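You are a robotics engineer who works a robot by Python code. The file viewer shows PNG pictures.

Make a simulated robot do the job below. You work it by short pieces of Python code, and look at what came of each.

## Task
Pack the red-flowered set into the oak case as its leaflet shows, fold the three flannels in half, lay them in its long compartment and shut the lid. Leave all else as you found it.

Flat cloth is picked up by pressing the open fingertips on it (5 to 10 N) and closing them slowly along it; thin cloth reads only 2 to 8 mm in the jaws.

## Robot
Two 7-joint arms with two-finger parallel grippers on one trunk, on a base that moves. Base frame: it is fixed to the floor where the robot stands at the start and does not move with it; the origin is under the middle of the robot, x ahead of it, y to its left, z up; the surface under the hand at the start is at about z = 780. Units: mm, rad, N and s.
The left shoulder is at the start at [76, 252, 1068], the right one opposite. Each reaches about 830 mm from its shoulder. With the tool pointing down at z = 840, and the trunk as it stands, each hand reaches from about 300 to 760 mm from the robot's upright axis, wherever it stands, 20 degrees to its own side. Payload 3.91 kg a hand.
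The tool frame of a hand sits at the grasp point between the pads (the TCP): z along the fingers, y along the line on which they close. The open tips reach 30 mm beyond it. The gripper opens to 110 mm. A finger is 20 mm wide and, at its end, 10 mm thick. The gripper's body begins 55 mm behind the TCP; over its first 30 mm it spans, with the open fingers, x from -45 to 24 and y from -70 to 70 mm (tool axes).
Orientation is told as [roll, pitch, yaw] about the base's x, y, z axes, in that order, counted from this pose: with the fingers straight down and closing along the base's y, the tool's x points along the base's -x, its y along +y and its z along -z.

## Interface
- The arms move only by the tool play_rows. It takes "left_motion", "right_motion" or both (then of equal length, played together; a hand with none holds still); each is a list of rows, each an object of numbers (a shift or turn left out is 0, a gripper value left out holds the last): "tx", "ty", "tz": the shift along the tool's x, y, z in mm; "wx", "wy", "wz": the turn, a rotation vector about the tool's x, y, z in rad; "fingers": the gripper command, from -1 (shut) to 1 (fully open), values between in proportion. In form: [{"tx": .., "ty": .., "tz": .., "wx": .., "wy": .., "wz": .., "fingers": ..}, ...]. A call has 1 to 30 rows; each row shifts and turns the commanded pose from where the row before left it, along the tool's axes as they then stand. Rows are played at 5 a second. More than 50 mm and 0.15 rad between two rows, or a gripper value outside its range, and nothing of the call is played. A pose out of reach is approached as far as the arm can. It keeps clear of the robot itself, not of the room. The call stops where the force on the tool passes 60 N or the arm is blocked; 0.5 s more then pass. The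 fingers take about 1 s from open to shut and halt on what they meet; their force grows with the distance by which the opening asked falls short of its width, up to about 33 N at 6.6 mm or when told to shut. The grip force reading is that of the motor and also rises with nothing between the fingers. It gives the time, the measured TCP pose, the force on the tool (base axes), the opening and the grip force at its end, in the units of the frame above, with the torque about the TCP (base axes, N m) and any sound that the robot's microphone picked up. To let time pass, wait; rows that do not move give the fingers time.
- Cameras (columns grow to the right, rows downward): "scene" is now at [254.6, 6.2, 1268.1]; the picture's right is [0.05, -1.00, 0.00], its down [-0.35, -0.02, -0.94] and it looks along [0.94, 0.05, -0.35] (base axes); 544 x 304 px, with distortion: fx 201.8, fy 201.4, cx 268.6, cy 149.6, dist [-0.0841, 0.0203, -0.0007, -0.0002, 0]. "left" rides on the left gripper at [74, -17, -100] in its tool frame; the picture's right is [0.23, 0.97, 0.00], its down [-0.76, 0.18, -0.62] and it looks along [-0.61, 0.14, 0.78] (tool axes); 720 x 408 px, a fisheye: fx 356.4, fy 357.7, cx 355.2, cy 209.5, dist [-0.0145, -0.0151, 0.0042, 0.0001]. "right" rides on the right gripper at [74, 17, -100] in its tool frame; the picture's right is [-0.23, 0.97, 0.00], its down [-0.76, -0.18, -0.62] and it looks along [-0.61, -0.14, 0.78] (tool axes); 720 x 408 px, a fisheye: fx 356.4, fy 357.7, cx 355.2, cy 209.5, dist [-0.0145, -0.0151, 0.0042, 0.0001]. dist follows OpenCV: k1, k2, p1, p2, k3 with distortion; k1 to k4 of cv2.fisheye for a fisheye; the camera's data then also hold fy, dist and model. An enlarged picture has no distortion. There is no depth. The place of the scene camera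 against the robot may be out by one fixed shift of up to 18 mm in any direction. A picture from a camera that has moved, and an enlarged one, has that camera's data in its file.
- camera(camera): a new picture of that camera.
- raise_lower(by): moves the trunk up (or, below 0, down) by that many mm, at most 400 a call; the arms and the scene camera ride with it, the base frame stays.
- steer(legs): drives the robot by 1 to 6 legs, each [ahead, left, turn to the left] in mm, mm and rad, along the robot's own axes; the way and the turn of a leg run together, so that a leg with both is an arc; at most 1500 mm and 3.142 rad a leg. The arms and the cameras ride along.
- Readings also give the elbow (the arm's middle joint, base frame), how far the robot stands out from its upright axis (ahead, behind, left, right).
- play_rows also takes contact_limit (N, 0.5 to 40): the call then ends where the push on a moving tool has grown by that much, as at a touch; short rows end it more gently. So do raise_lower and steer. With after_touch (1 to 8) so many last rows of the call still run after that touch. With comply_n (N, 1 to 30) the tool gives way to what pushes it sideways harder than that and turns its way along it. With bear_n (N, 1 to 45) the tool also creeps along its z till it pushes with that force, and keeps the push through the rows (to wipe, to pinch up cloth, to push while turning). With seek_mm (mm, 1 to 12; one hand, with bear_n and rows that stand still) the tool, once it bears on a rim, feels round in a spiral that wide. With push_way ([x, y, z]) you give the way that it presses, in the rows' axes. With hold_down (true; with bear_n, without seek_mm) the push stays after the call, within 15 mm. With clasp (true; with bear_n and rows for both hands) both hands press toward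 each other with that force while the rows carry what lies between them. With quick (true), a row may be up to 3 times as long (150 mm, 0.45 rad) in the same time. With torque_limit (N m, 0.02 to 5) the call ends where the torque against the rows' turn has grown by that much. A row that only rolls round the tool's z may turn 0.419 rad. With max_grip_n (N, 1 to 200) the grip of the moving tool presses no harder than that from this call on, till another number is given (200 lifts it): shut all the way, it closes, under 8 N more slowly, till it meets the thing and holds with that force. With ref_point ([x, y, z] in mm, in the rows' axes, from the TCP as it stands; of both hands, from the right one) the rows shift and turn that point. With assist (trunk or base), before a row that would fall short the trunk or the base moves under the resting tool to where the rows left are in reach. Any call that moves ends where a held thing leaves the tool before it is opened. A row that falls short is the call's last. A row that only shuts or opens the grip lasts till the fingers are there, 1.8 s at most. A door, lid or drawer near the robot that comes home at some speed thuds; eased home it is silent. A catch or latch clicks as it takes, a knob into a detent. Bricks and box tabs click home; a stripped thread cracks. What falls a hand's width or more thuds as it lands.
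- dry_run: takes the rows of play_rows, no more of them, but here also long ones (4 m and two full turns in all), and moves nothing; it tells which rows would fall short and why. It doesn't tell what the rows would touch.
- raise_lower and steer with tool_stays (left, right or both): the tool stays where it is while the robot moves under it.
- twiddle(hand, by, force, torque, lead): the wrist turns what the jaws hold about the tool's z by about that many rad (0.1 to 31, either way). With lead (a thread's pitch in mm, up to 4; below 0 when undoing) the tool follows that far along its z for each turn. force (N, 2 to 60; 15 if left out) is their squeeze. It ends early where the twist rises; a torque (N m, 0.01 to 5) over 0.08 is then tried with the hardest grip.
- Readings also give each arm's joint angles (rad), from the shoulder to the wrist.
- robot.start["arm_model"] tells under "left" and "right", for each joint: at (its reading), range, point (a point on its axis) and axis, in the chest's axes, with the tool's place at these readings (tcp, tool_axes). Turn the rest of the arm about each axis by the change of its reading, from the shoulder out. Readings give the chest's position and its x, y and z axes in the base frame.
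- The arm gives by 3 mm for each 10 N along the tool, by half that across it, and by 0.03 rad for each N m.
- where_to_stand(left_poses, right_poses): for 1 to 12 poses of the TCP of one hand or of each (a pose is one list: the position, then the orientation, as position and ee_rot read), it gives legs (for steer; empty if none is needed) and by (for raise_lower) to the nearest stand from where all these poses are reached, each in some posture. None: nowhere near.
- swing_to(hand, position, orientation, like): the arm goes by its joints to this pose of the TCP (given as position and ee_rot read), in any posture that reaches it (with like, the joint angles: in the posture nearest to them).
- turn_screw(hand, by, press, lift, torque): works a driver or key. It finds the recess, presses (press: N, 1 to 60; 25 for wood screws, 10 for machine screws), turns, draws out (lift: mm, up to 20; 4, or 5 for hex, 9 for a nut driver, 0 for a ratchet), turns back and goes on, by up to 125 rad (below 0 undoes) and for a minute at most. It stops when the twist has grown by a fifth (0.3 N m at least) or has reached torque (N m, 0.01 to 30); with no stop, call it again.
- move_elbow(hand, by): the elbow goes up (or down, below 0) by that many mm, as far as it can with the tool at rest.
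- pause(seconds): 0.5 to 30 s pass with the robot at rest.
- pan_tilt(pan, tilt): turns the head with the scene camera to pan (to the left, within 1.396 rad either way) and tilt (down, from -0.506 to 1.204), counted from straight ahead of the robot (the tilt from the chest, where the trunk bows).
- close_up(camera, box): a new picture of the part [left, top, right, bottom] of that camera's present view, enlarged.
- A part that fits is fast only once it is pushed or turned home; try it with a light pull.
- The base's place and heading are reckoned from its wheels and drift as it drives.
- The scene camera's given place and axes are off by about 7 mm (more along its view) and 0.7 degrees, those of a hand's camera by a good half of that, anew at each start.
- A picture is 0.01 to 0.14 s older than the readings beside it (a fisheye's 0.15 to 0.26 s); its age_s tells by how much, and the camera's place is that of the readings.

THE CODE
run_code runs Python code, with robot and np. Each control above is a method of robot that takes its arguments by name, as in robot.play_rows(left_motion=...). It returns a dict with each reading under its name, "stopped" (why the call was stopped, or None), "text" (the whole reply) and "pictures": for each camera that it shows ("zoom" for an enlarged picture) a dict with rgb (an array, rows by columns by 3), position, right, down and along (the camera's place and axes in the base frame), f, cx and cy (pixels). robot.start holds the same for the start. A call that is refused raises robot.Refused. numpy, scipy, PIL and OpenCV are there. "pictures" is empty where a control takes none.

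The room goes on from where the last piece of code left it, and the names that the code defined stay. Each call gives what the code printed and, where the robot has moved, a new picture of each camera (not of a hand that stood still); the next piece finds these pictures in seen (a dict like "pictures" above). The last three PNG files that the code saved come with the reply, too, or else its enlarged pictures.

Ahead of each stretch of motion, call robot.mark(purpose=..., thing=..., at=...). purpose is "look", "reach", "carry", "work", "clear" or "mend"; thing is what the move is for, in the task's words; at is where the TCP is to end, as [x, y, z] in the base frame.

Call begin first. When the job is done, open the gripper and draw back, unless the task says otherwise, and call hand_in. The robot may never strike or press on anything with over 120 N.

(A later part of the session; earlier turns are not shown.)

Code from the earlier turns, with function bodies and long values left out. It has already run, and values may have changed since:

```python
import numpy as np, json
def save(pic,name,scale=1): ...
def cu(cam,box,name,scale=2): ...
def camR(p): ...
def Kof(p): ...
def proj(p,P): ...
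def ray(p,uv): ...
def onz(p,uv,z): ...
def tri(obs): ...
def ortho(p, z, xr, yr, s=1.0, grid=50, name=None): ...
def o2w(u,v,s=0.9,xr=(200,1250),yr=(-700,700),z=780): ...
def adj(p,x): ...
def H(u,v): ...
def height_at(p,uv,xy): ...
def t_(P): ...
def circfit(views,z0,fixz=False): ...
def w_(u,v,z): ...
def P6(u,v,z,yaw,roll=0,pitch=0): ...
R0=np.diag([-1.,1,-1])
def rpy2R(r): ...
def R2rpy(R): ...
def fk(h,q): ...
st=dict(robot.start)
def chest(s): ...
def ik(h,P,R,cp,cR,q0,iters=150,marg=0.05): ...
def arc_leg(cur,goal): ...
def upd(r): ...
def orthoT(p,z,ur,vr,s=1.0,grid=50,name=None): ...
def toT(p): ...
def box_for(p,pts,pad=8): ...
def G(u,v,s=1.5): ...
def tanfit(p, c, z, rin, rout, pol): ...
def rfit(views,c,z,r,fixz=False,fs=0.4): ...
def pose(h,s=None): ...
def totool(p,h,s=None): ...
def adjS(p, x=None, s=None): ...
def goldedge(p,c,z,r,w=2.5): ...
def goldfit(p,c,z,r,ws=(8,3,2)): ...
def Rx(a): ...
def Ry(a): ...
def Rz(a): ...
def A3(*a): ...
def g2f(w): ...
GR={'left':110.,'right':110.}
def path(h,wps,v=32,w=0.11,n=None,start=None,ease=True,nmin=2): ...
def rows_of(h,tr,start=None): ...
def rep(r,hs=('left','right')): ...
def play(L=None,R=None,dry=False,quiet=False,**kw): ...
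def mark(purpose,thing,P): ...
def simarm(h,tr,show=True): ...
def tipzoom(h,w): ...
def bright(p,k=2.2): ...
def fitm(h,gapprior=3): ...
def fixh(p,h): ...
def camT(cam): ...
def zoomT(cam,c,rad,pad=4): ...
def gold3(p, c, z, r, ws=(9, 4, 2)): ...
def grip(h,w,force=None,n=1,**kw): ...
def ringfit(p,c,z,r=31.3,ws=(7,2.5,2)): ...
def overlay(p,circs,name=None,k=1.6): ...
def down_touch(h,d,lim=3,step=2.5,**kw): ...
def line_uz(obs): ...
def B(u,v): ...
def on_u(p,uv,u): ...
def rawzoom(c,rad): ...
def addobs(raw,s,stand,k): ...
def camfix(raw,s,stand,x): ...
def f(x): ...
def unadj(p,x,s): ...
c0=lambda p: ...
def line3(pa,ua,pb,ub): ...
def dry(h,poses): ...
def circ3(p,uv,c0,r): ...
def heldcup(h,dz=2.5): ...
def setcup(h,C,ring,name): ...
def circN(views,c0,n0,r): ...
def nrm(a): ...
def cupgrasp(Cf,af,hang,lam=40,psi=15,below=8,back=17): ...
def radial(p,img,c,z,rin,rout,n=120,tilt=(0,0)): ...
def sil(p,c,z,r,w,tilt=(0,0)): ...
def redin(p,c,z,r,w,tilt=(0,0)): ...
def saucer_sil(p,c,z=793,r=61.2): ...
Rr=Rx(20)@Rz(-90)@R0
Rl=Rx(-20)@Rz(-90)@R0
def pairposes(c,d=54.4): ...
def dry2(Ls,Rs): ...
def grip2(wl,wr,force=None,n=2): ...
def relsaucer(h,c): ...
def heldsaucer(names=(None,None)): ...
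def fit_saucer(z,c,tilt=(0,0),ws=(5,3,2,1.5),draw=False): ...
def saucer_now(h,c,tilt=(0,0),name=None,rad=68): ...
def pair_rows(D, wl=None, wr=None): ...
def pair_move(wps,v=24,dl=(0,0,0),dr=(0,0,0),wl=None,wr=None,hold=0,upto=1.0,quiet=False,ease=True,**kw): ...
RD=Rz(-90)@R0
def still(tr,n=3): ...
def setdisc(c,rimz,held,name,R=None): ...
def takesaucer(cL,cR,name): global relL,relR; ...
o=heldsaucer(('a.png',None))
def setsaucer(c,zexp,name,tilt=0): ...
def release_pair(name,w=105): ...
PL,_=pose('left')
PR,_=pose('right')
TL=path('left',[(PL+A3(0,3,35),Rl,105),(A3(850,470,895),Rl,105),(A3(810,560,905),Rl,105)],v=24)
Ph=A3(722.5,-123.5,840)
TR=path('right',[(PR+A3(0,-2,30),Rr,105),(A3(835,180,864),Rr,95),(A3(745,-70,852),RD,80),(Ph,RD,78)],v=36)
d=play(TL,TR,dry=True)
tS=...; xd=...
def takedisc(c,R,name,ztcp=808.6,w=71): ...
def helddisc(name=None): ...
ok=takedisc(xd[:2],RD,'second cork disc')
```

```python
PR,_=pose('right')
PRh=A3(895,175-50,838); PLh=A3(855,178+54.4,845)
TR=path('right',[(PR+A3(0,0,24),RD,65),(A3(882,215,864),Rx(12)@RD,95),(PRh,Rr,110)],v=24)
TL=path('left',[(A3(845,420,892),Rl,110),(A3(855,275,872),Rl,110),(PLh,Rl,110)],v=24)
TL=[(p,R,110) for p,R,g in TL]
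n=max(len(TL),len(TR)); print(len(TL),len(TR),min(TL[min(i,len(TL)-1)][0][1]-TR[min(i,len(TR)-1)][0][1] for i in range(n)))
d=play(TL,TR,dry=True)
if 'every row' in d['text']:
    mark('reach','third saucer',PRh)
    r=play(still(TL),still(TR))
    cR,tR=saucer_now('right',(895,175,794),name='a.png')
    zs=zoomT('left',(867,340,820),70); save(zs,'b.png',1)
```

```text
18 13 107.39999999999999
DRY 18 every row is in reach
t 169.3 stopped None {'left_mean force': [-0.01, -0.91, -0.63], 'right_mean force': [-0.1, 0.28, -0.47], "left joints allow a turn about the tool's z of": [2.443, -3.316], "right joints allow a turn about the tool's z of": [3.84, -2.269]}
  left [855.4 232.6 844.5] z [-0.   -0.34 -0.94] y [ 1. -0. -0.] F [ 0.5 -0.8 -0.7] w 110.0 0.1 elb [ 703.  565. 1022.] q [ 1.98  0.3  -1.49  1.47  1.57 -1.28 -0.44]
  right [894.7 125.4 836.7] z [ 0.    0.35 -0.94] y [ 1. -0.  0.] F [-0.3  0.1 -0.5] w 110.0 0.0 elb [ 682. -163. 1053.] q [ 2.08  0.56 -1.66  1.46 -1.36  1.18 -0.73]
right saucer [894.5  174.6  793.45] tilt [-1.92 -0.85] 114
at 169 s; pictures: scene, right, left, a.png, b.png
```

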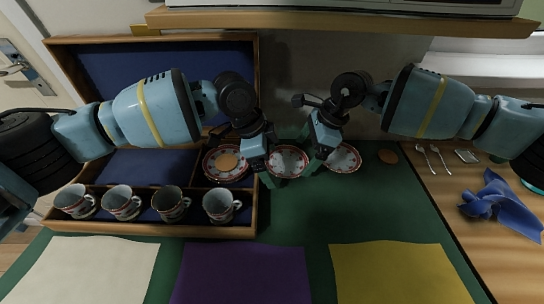

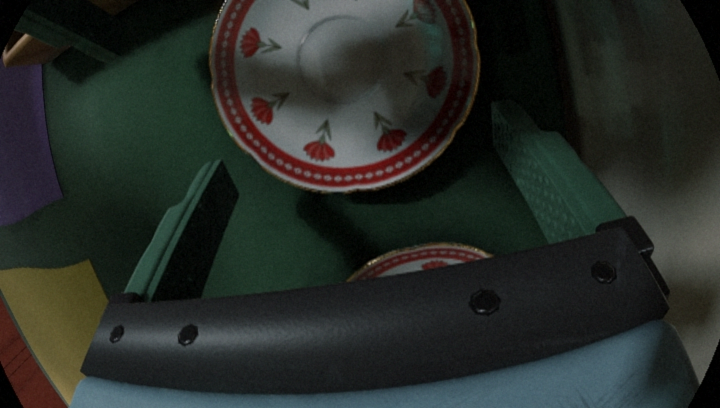

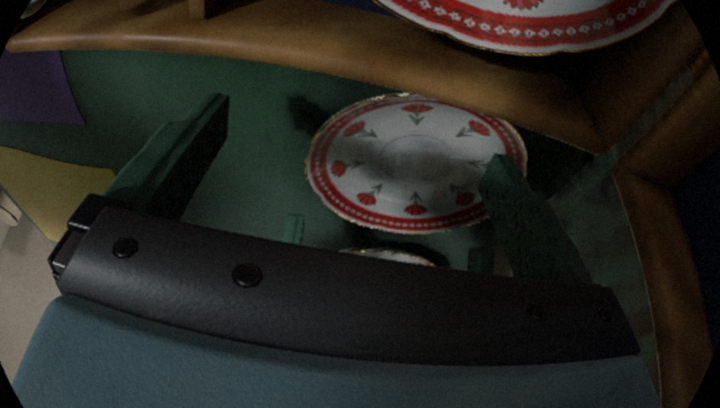

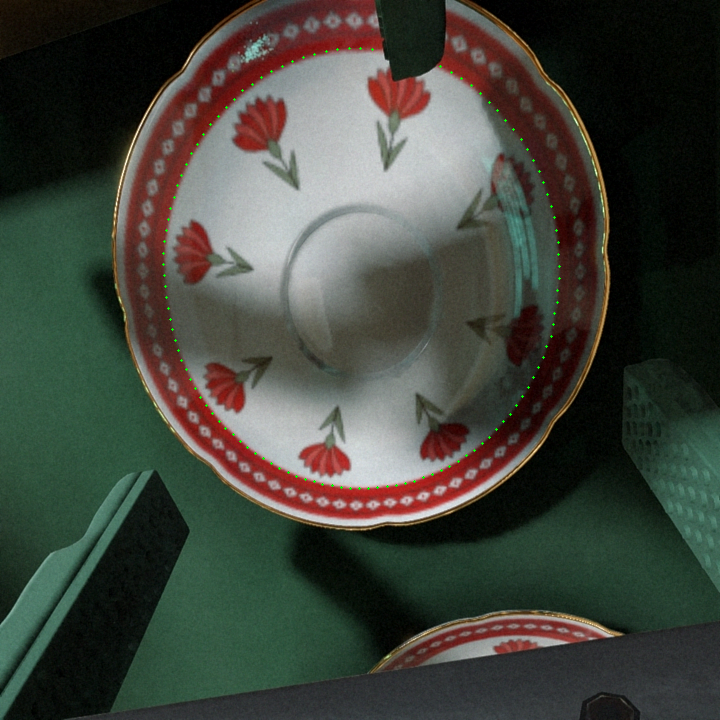

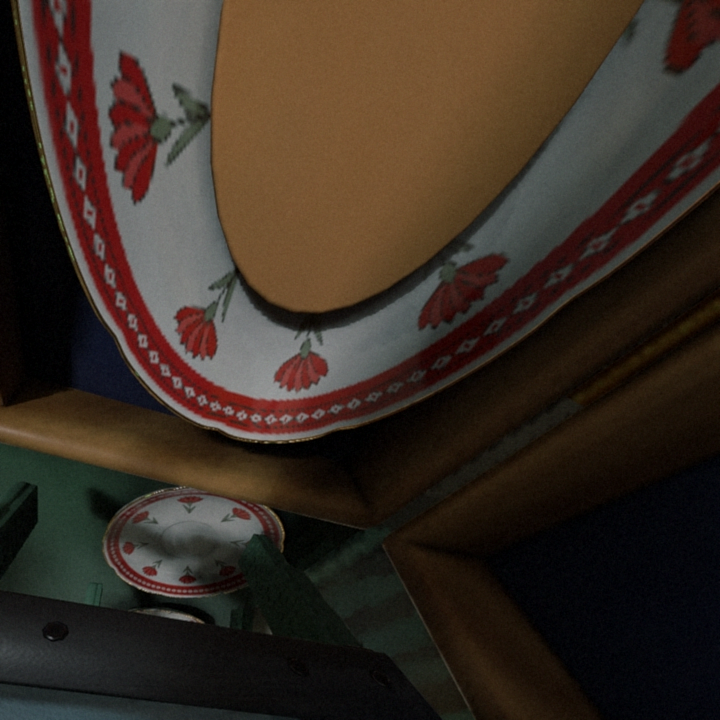

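```python
Pg=A3(cR[0],cR[1]-42,811.4)
mark('reach','third saucer',Pg)
r=play(R=path('right',[(Pg+A3(0,-8,8),Rr),(Pg+A3(0,-5,0.5),Rr),(Pg,Rr)],v=8),quiet=True)
r=grip('right',101,14,n=2)
mark('work','third saucer',Pg+A3(-38,-2,0))
r=play(R=still(path('right',[(Pg+A3(-38,-2,0),Rr)],v=10),2))
cR,tR=saucer_now('right',(856.5,172.5,794),name='a.png'); cL,tL=saucer_now('left',(855,178,794),name='b.png')
```

```text
t 171.9 stopped None {'left_mean force': [0.04, -0.73, -0.56], 'right_mean force': [-0.15, 0.11, -0.4], "right joints allow a turn about the tool's z of": [3.84, -2.269]}
  right [895.  132.5 811.1] z [-0.    0.34 -0.94] y [1. 0. 0.] F [-0.3  0.1 -0.7] w 100.0 2.0 elb [ 686. -153. 1040.] q [ 2.04  0.53 -1.68  1.43 -1.4   1.15 -0.72]
t 173.4 stopped None {'left_mean force': [0.1, -0.74, -0.54], 'right_mean force': [0.09, -0.92, -0.58], "right joints allow a turn about the tool's z of": [3.665, -2.269]}
  right [856.6 130.1 811.2] z [-0.01  0.35 -0.94] y [ 1.    0.   -0.01] F [ 0.4 -0.  -0.5] w 99.6 0.3 elb [ 673. -178. 1042.] q [ 2.04  0.62 -1.69  1.62 -1.44  1.12 -0.62]
right saucer [857.5  179.13 802.29] tilt [-4.97  7.88] 28
left saucer [857.9  186.9  798.11] tilt [ 2.56 -0.59] 32
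at 173 s; pictures: scene, right, a.png, b.png
```

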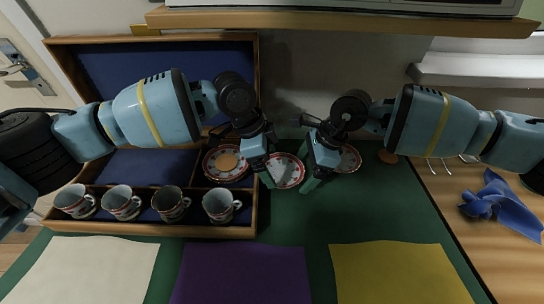

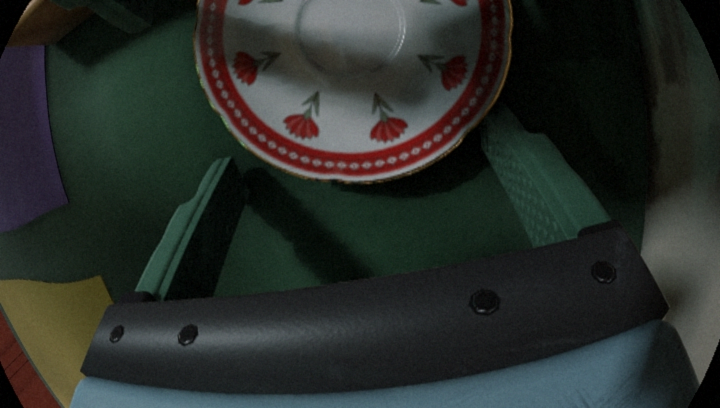

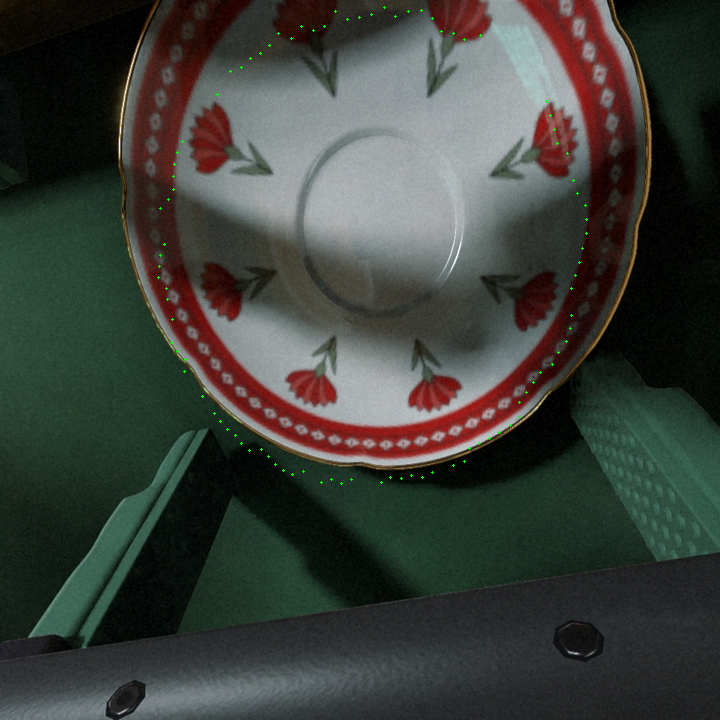

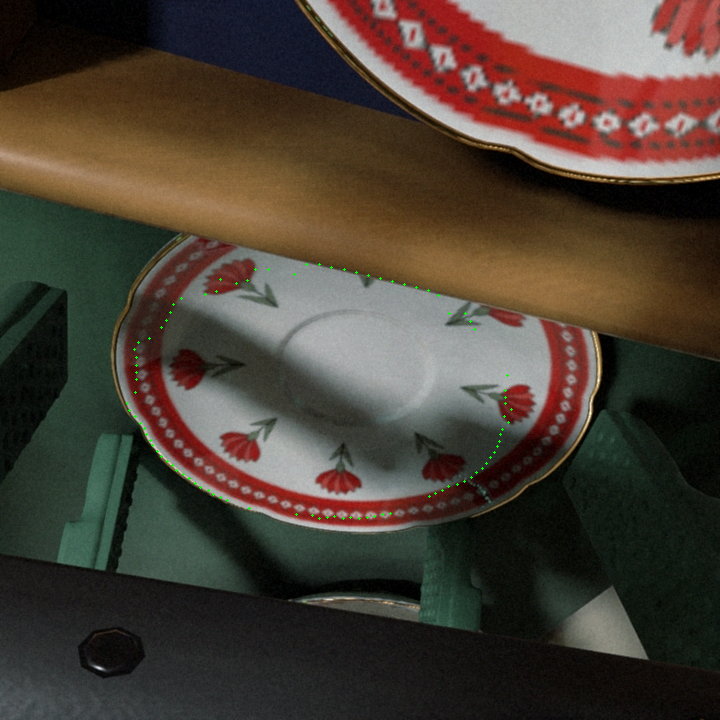

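```python
cR,tR=saucer_now('right',(868,186,794),name='a.png'); cL,tL=saucer_now('left',(867,191,794),name='b.png'); cS,tS=saucer_now('scene',(863,191,796),name='c.png')
pl=zoomT('left',(855,178,794),68)
print('wall outer top edge (left cam)',onz(pl,[(100,213),(600,325)],823))
```

```text
right saucer [864.15 189.6  793.54] tilt [-1.25 -0.23] 104
left saucer [863.66 196.75 795.11] tilt [ 0.14 -0.39] 91
scene saucer [861.05 196.   796.49] tilt [ 0.12 -0.19] 80
wall outer top edge (left cam) [[811.   258.04 823.  ]
 [891.79 259.4  823.  ]]
at 173 s; pictures: a.png, b.png, c.png
```

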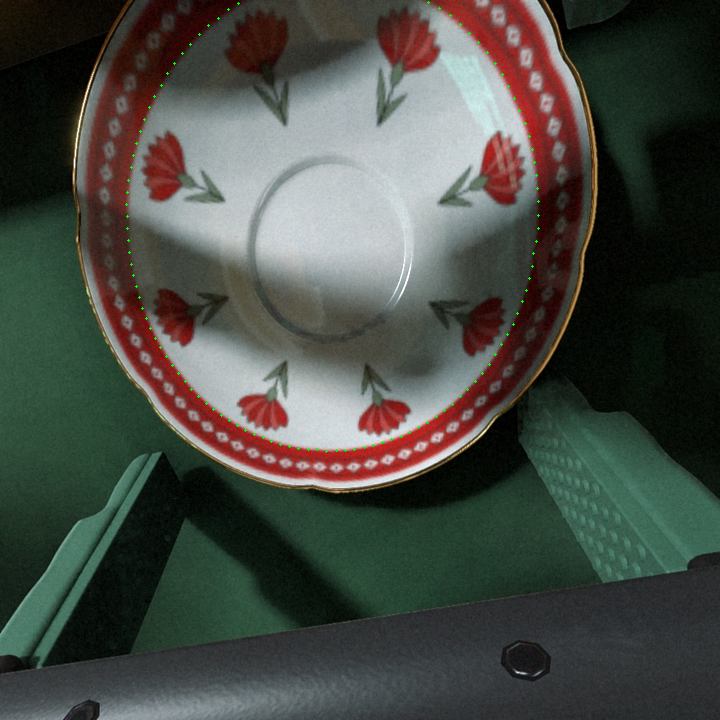

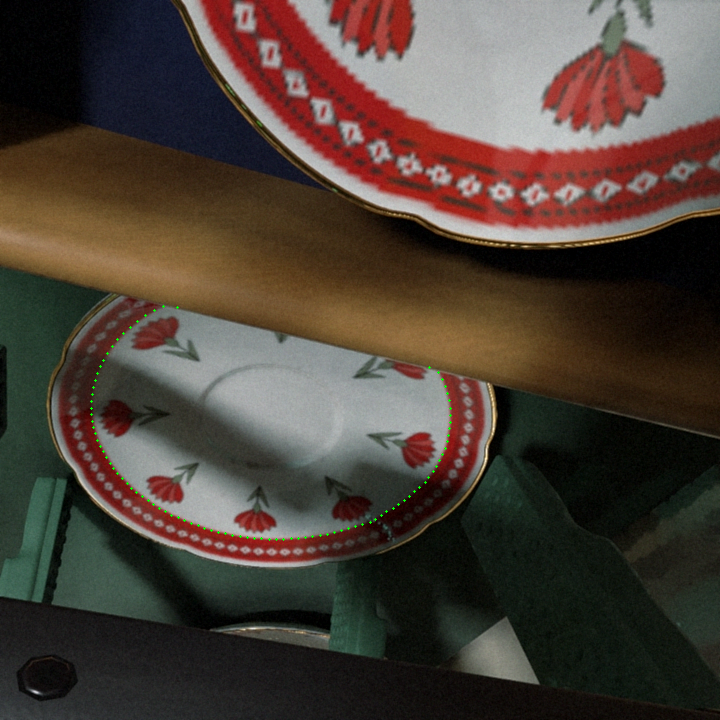

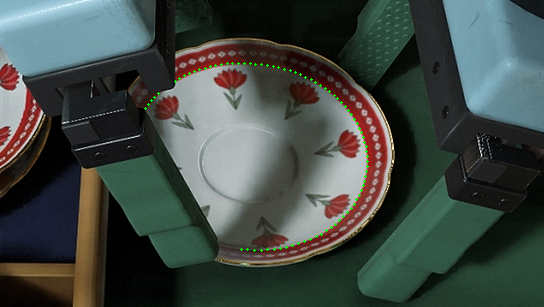

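```python
Rl6=Rx(-6)@Rz(-90)@R0
PLd=A3(863.7,242,811); PLf=A3(863.7,217.2,812.6); PRf=A3(864.2,109.3,811.4)
mark('mend','third saucer',PLf)
TL=path('left',[(A3(863.7,241.5,838),Rl6),(PLd,Rl6)],v=8,w=0.08); TR=path('right',[(PRf,Rr,110)],n=len(TL)-2)
r=play(TL,TR,contact_limit=5)
if not r['stopped']:
    r=play(L=still(path('left',[(PLd+A3(0,-10,0.5),Rx(-10)@Rz(-90)@R0),(PLf,Rl)],v=5,w=0.06),2))
    cR,tR=saucer_now('right',(864,168,794),name='a.png'); cL,tL=saucer_now('left',(863.7,175,795),name='b.png')
```

```text
t 175.8 stopped None {"left joints allow a turn about the tool's z of": [2.443, -3.491], "right joints allow a turn about the tool's z of": [3.665, -2.269]}
  left [863.4 242.  811.1] z [ 0.01 -0.11 -0.99] y [ 1.   -0.    0.01] F [ 0.5 -0.3 -0.3] w 110.0 0.2 elb [ 709.  530. 1025.] q [ 2.    0.2  -1.59  1.35  1.49 -1.4  -0.43]
  right [863.9 108.9 811.9] z [ 0.    0.35 -0.94] y [1. 0. 0.] F [-0.5 -0.1 -0.2] w 108.8 0.0 elb [ 667. -188. 1041.] q [ 2.04  0.65 -1.68  1.6  -1.43  1.13 -0.67]
t 177.7 stopped None {'left_mean force': [0.21, -0.67, -1.0], 'right_mean force': [-0.25, 0.39, -0.26], "left joints allow a turn about the tool's z of": [2.443, -3.491]}
  left [864.3 216.8 812.8] z [-0.   -0.34 -0.94] y [ 1. -0. -0.] F [ 0.3 -0.7 -1.1] w 110.0 0.0 elb [ 704.  545. 1006.] q [ 1.93  0.24 -1.52  1.37  1.55 -1.23 -0.48]
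right saucer [864.99 170.32 795.38] tilt [-1.29 -4.53] 95
left saucer [864.5  177.78 796.8 ] tilt [ 0.01 -3.97] 112
at 178 s; pictures: scene, right, left, a.png, b.png
```

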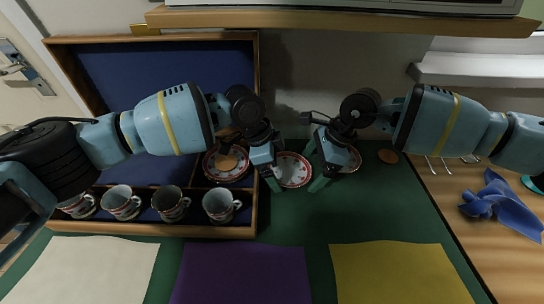

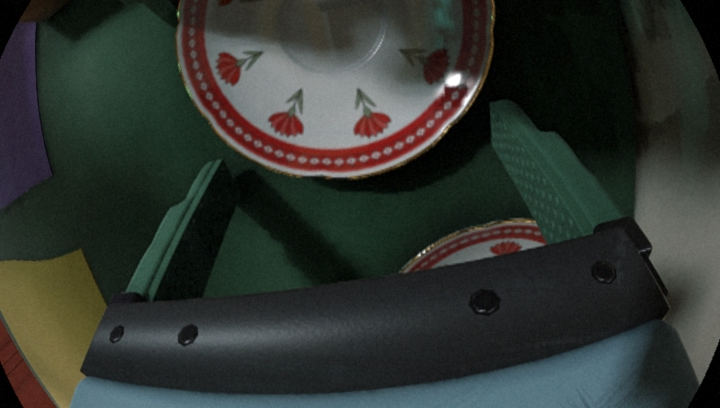

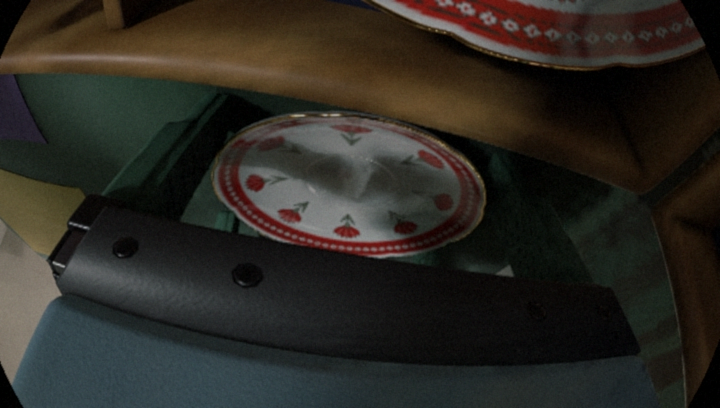

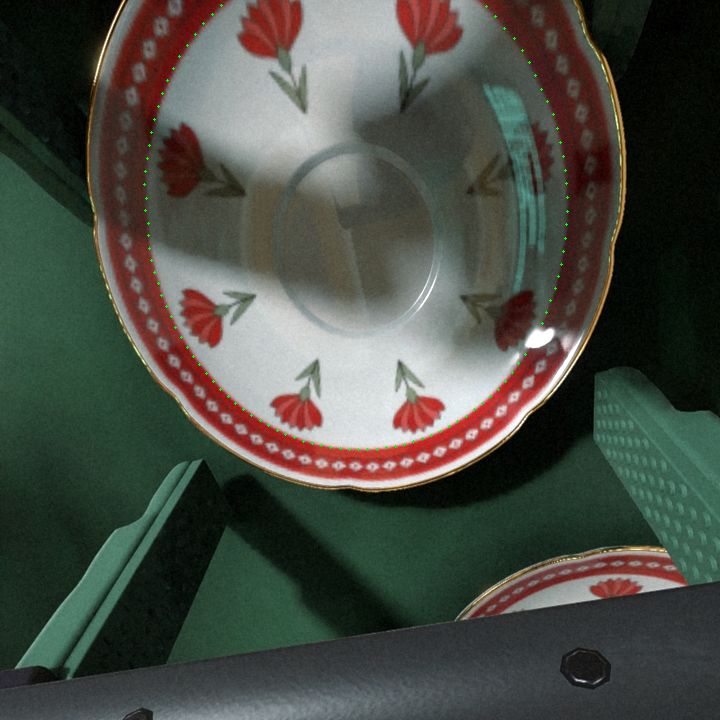

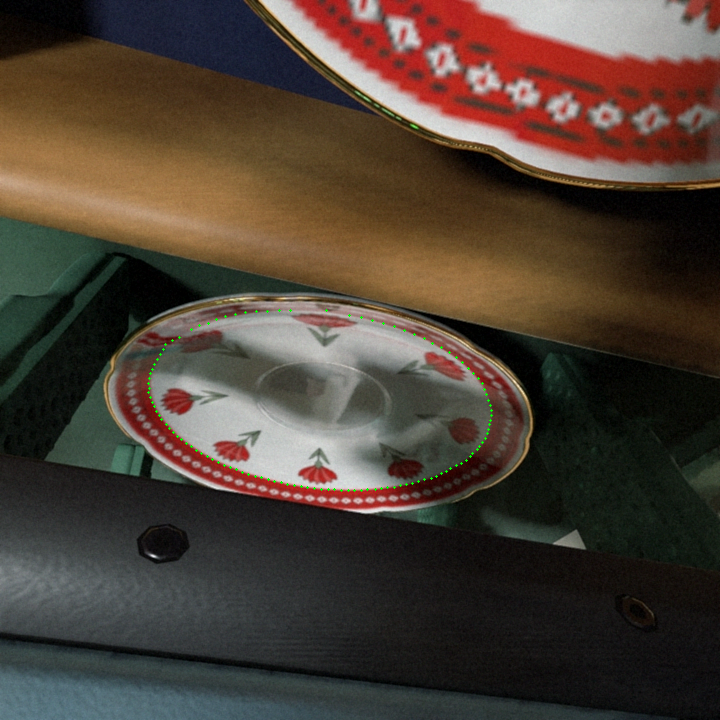

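```python
mark('reach','third saucer',A3(864.9,120,811.4))
D=[((0,6,0),(0.5,5,-0.2)),((0,11.6,-0.2),(1,11.2,-0.4)),((0,11.6,-0.2),(1,11.2,-0.4))]
r=upd(robot.play_rows(**pair_rows(D)))
r=upd(robot.play_rows(**pair_rows([((0,0,0),(0,0,0))]*5,87,87),max_grip_n=15)); rep(r)
cR,tR=saucer_now('right',(865,170.5,794)); cL,tL=saucer_now('left',(864.5,178,795))
relR=relsaucer('right',cR); relL=relsaucer('left',cL)
if abs(tL[1])<2.5 and min(st['left_gripper_force'],st['right_gripper_force'])>8:
    mark('carry','third saucer',A3(871,280,850))
    r=pair_move([(0,-1,24)],v=8,dl=(0,-1.5,0),dr=(0,1.5,0),upto=0.3,hold=2)
    o=heldsaucer(('a.png','b.png'))
```

```text
t 180.7 stopped None {'left_mean force': [-0.05, -0.96, -0.57], 'right_mean force': [-0.28, 0.34, -0.4], "left joints allow a turn about the tool's z of": [2.443, -3.491], "right joints allow a turn about the tool's z of": [3.665, -2.269]}
  left [864.1 228.2 812.4] z [-0.   -0.34 -0.94] y [ 1. -0. -0.] F [ 0.2 -1.  -0.5] w 108.8 15.3 elb [ 702.  555. 1006.] q [ 1.92  0.27 -1.51  1.39  1.55 -1.23 -0.49]
  right [865.2 120.7 811.2] z [ 0.    0.35 -0.94] y [1. 0. 0.] F [-0.3  0.3 -0.5] w 88.8 0.0 elb [ 673. -179. 1044.] q [ 2.05  0.62 -1.7   1.59 -1.42  1.11 -0.66]
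right saucer [866.6  178.45 797.81] tilt [ 1.51 14.42] 35
left saucer [862.4  182.74 797.63] tilt [-5.98 -4.43] 43
at 181 s; pictures: scene, right, left, 438_zoom.png, 440_zoom.png
```

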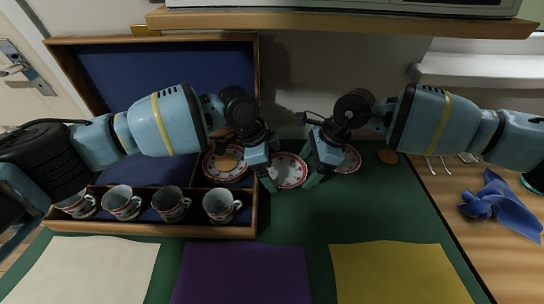

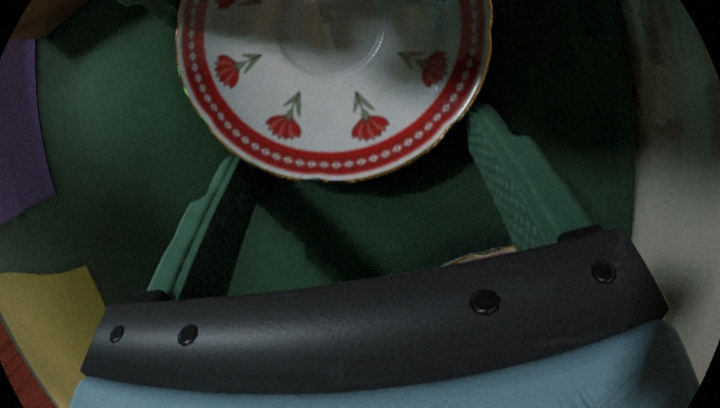

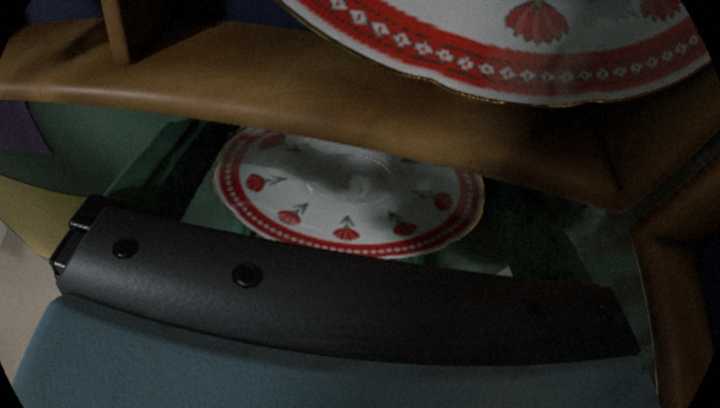

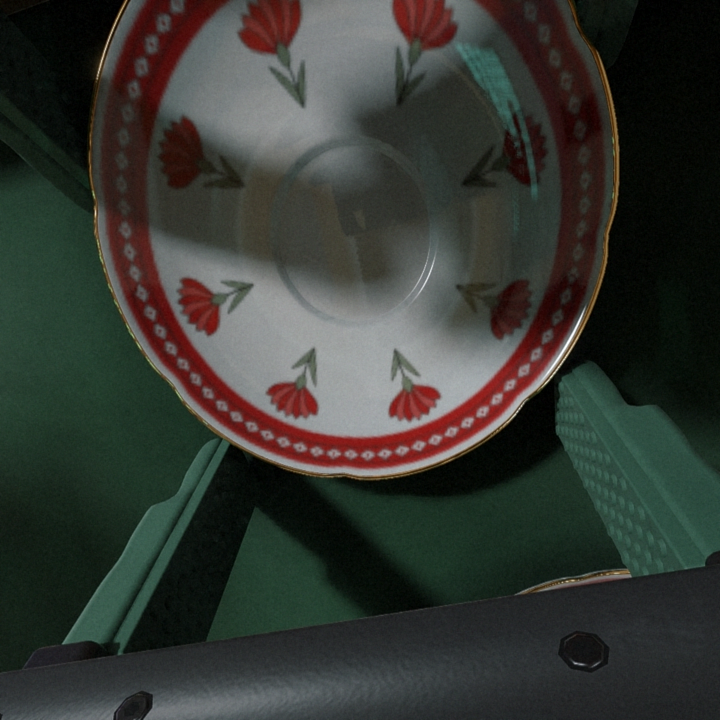

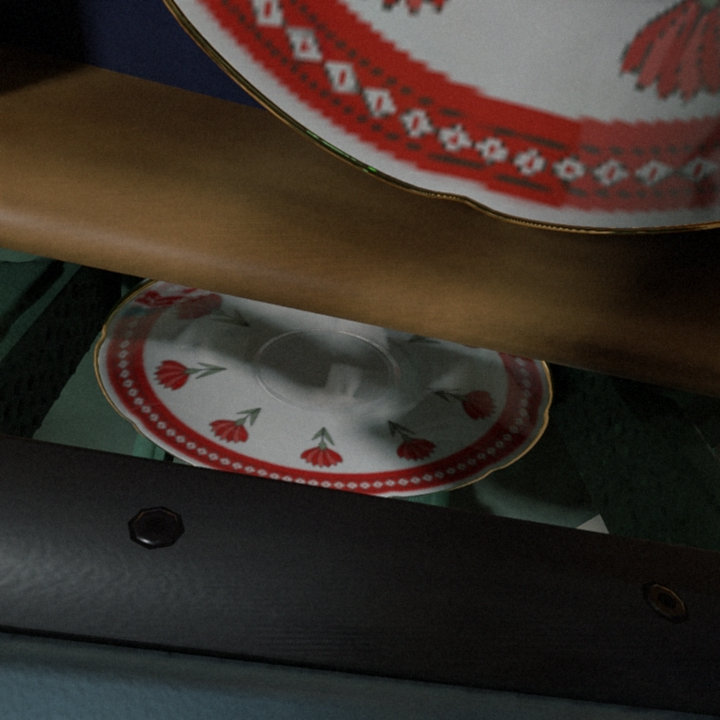

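```python
Rl8=Rx(-8)@Rz(-90)@R0
mark('mend','third saucer',A3(864.3,227.4,812.4))
TL=path('left',[(A3(864.3,213,811.6),Rl8)],v=5,w=0.06); TR=[(pose('right')[0],Rr,106)]*len(TL)
r=play(TL,TR)
r=grip('left',110,n=2)
r=play(L=still(path('left',[(A3(864.3,219,811.4),Rx(-10)@Rz(-90)@R0),(A3(864.3,228.5,812.4),Rl)],v=5,w=0.07),3))
cR,tR=saucer_now('right',(865,170.5,794),name='a.png'); cL,tL=saucer_now('left',(864.5,178,795),name='b.png')
```

```text
t 182.1 stopped None {"left joints allow a turn about the tool's z of": [2.443, -3.491], "right joints allow a turn about the tool's z of": [3.665, -2.269]}
  left [864.4 214.2 813.9] z [ 0.   -0.14 -0.99] y [1. 0. 0.] F [0.1 2.2 4.6] w 108.4 13.8 elb [ 711.  506. 1025.] q [ 1.99  0.13 -1.58  1.28  1.51 -1.38 -0.43]
  right [864.8 121.1 811.7] z [-0.    0.34 -0.94] y [ 1. -0. -0.] F [ 0.   0.1 -0.3] w 105.6 0.1 elb [ 673. -178. 1045.] q [ 2.05  0.62 -1.7   1.58 -1.42  1.12 -0.65]
t 183.1 stopped None {'left_mean force': [0.27, -0.28, -0.29], 'right_mean force': [-0.02, 0.15, -0.64], "left joints allow a turn about the tool's z of": [2.443, -3.491]}
  left [864.3 214.2 813.9] z [ 0.   -0.14 -0.99] y [1. 0. 0.] F [ 0.3 -0.3 -0.5] w 110.0 0.0 elb [ 711.  507. 1025.] q [ 1.99  0.13 -1.58  1.28  1.51 -1.38 -0.43]
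t 184.8 stopped None {'left_mean force': [-0.34, -1.88, 1.22], 'right_mean force': [-0.04, 0.15, -0.66], "left joints allow a turn about the tool's z of": [2.443, -3.491]}
  left [863.5 227.4 810.6] z [-0.   -0.34 -0.94] y [ 1.  0. -0.] F [ 0.3 -1.8  1.1] w 110.0 0.1 elb [ 701.  555. 1002.] q [ 1.91  0.27 -1.5   1.4   1.52 -1.24 -0.48]
right saucer [865.08 170.08 793.55] tilt [-1.64 -0.57] 112
left saucer [864.36 177.1  794.76] tilt [ 0.06 -0.24] 83
at 185 s; pictures: scene, right, a.png, b.png
```

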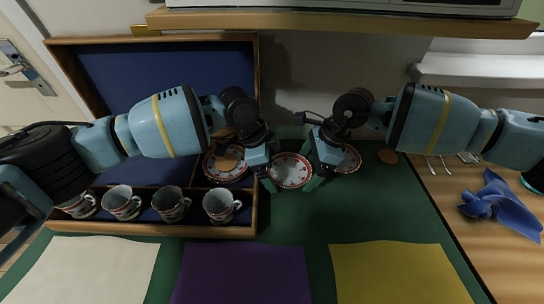

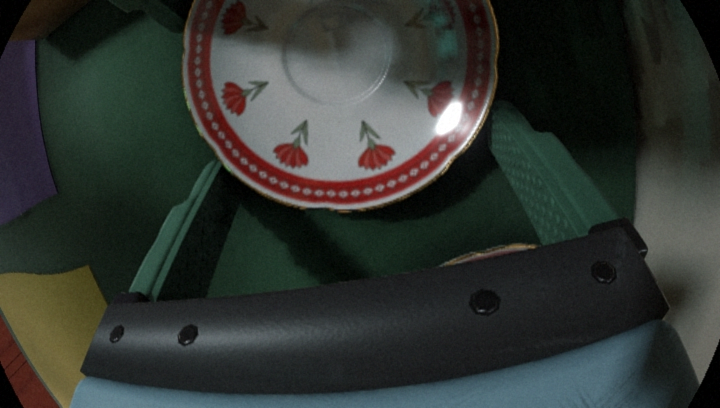

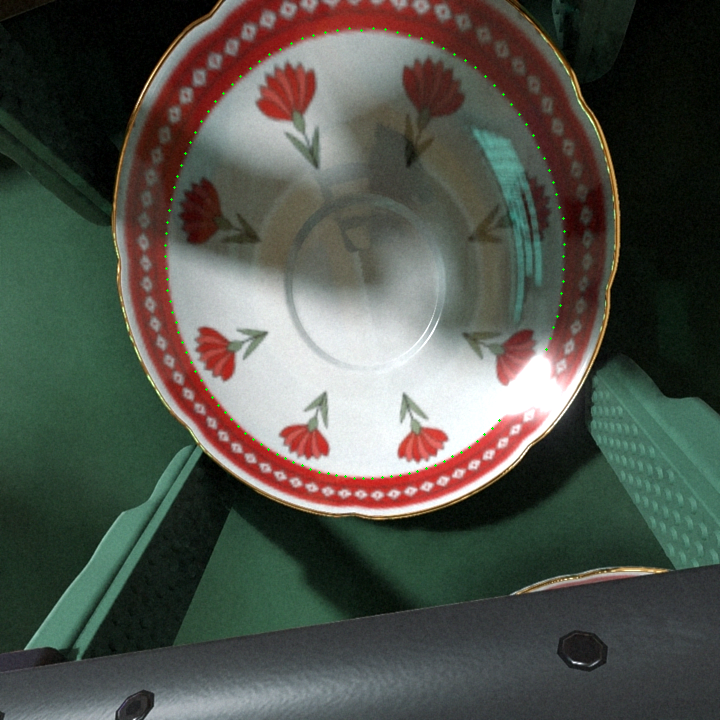

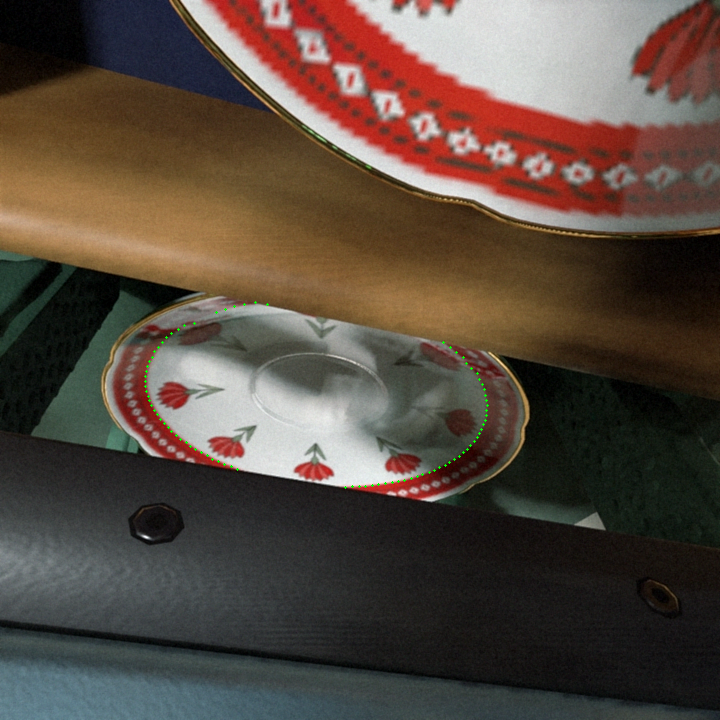

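```python
mark('reach','third saucer',A3(864.9,120,811.4))
D=[((0.5,-0.6,2.2),(0,-1.2,-0.3))]*5
r=upd(robot.play_rows(**pair_rows(D,87,87),max_grip_n=15)); rep(r)
relR=relsaucer('right',cR); relL=relsaucer('left',cL)
if max(st['left_gripper_width'],st['right_gripper_width'])<102 and min(st['left_gripper_force'],st['right_gripper_force'])>8:
    mark('carry','third saucer',A3(871,280,850))
    r=pair_move([(0,-1,24)],v=8,dl=(0,-1.5,0),dr=(0,1.5,0),upto=0.3,hold=3)
    o=heldsaucer(('a.png','b.png'))
```

```text
t 186.4 stopped None {'left_mean force': [0.3, 1.88, -0.64], 'right_mean force': [-0.32, -2.45, -0.49], "left joints allow a turn about the tool's z of": [2.443, -3.491], "right joints allow a turn about the tool's z of": [3.665, -2.269]}
  left [864.6 228.7 811.7] z [-0.   -0.34 -0.94] y [ 1. -0. -0.] F [-1.4  3.8 -0.7] w 102.0 16.0 elb [ 701.  554. 1003.] q [ 1.91  0.27 -1.5   1.39  1.53 -1.25 -0.49]
  right [865.4 117.7 810.7] z [ 0.    0.33 -0.94] y [ 1.   -0.01 -0.  ] F [ 1.  -4.3 -0.4] w 88.4 6.0 elb [ 673. -180. 1045.] q [ 2.05  0.62 -1.7   1.59 -1.43  1.12 -0.65]
at 186 s; pictures: scene, right, left
```

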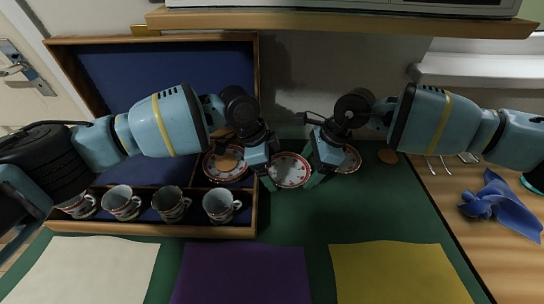

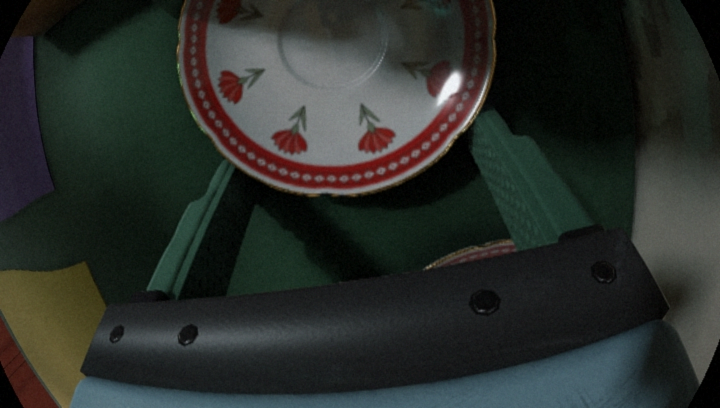

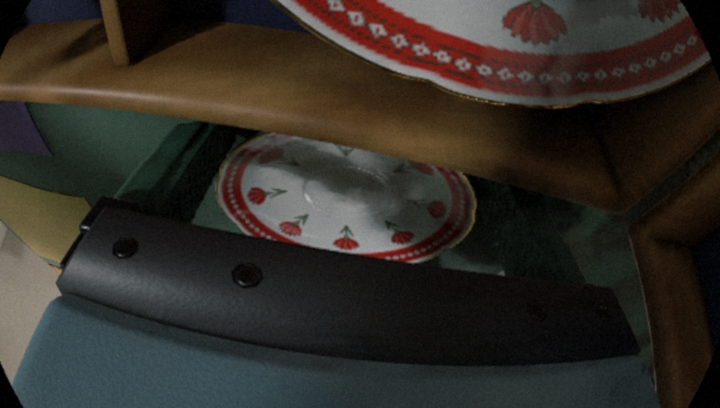

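```python
mark('carry','third saucer',A3(871,280,850))
relR=relsaucer('right',cR+A3(0,4,0)); relL=relsaucer('left',cL+A3(0,4,0))
r=pair_move([(0,0,3),(0,-1,24)],v=7,dl=(0,-1.2,0),dr=(0,1.2,0),wr=81,upto=0.15,hold=3)
o=heldsaucer(('a.png','b.png'))
```

```text
t 188.1 stopped None {'left_mean force': [2.88, 7.59, -1.14], 'right_mean force': [-2.52, -8.07, -0.87], "left joints allow a turn about the tool's z of": [2.443, -3.491], "right joints allow a turn about the tool's z of": [3.665, -2.269]}
  left [865.  227.9 835.7] z [-0.   -0.33 -0.94] y [ 1. -0. -0.] F [-0.4  8.2 -1.2] w 102.0 14.9 elb [ 703.  554. 1014.] q [ 1.95  0.27 -1.47  1.4   1.55 -1.29 -0.48]
  right [866.1 115.5 834.5] z [ 0.    0.33 -0.94] y [ 1.   -0.01 -0.  ] F [ 1.3 -8.7 -0.7] w 83.6 11.4 elb [ 671. -183. 1056.] q [ 2.09  0.63 -1.68  1.6  -1.41  1.16 -0.64]
right saucer [866.64 173.13 818.16] tilt [-0.76  0.69] 110
   right slip [ 1.6  0.7 -0.5]
left saucer [865.69 180.52 819.32] tilt [0.04 1.04] 100
   left slip [-0.1  0.9 -0.8]
at 188 s; pictures: scene, right, left, a.png, b.png
```

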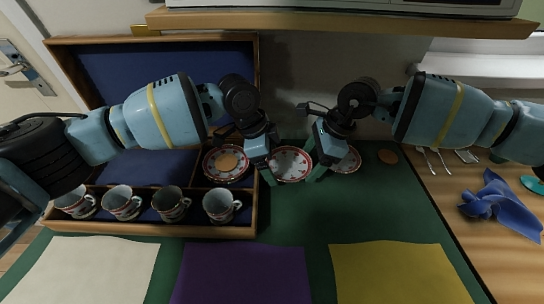

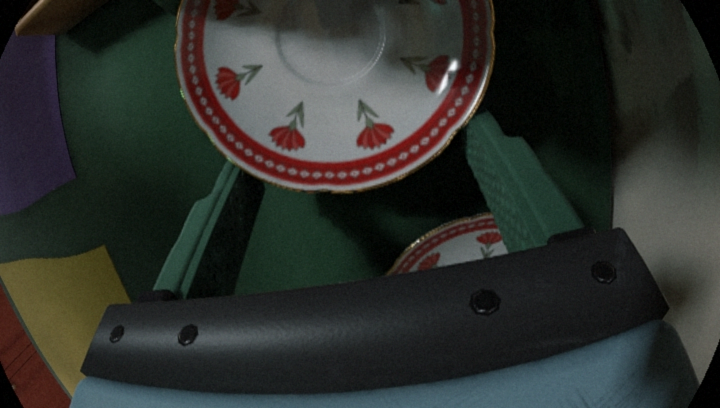

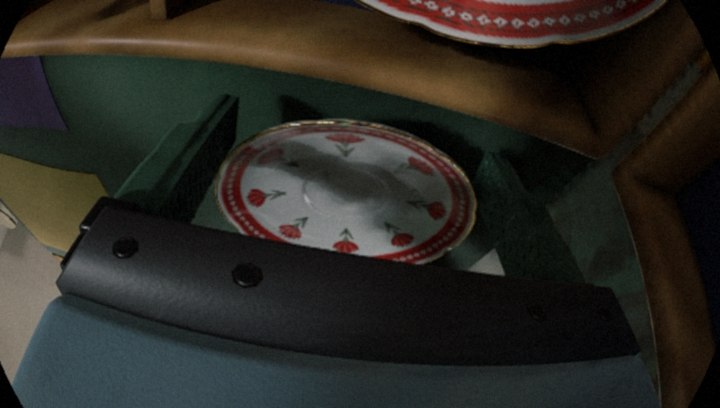

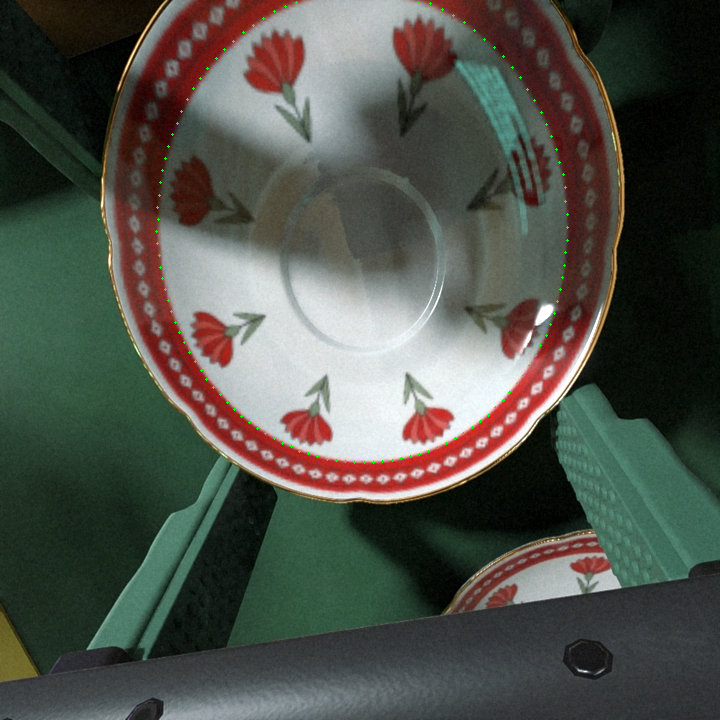

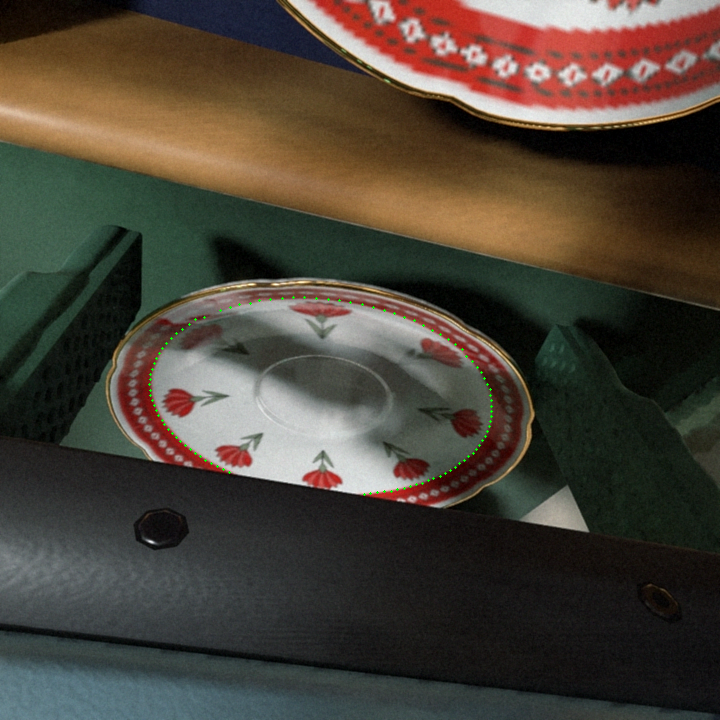

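```python
c0_=o[0][0]
relR=relsaucer('right',o[0][0]); relL=relsaucer('left',o[1][0])
wps=[A3(867,176,846)-c0_,A3(869,215,853)-c0_,A3(871.3,333.6,850)-c0_]
r=pair_move(wps,v=20,dl=(-2.8,-1.0,1.0),hold=3)
o=heldsaucer(('a.png',None))
cS,tS=saucer_now('scene',(866,339.5,852),name='b.png')
err=A3(866.4-cS[0],339.5-cS[1],0); print(err)
if np.linalg.norm(err)<3 and abs(tS).max()<3:
    dz=np.radians(tS[1])*40
    r=pair_move([(err[0],err[1],838.5-o[0][0][2])],v=8,dl=(0,0,dz),dr=(0,0,-dz),quiet=True)
    r=pair_move([(0,0,-9)],v=1.5,ease=False,contact_limit=2.5)
    cS,tS=saucer_now('scene',(866,339.5,836),name='c.png')
```

```text
t 191.2 stopped None {'left_mean force': [3.89, 8.22, -0.99], 'right_mean force': [-3.99, -8.56, -0.95], "left joints allow a turn about the tool's z of": [2.269, -3.665], "right joints allow a turn about the tool's z of": [4.014, -2.443]}
  left [867.2 388.1 868.5] z [-0.   -0.33 -0.94] y [ 1.  0. -0.] F [ 0.   8.9 -0.9] w 102.0 15.2 elb [ 657.  676. 1031.] q [ 1.97  0.66 -1.41  1.6   1.66 -1.37 -0.67]
  right [871.  275.8 865.7] z [-0.    0.33 -0.94] y [ 1. -0. -0.] F [ 0.  -9.6 -1. ] w 83.2 9.3 elb [ 716.  -52. 1070.] q [ 2.13  0.22 -1.66  1.35 -1.4   1.18 -0.46]
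right saucer [871.22 333.56 850.7 ] tilt [-1.22 -0.15] 98
   right slip [ 0.5 -0.1 -1.2]
left saucer [868.01 340.29 851.83] tilt [-0.02 -0.1 ] 101
   left slip [-0.3 -0.2  0.5]
scene saucer [866.71 339.57 853.46] tilt [0.1  0.16] 102
[-0.31 -0.07  0.  ]
t 193.7 stopped stopped in row 6 (left hand): the force on the tool changed by as much as was asked; the commanded pose now lies on the row's line, as far along as the tool got {"left joints allow a turn about the tool's z of": [2.269, -3.665], "right joints allow a turn about the tool's z of": [3.491, -2.443], 'stopped in row 6 (left hand)': "the force on the tool changed by as much as was asked; the commanded pose now lies on the row's line, as far along as the tool got"}
  left [866.8 388.8 851.4] z [ 0.   -0.33 -0.94] y [1. 0. 0.] F [ 0.6  0.3 -0.8] w 102.0 15.1 elb [ 654.  676. 1022.] q [ 1.94  0.67 -1.42  1.6   1.63 -1.34 -0.68]
  right [870.7 275.7 848.3] z [ 0.    0.33 -0.94] y [ 1. -0.  0.] F [-0.3  0.6  0.1] w 84.4 3.0 elb [ 716.  -52. 1061.] q [ 2.11  0.22 -1.67  1.35 -1.42  1.16 -0.46]
scene saucer [866.95 340.04 836.09] tilt [-0.15 -0.  ] 108
at 194 s; pictures: scene, right, left, a.png, b.png, c.png
```

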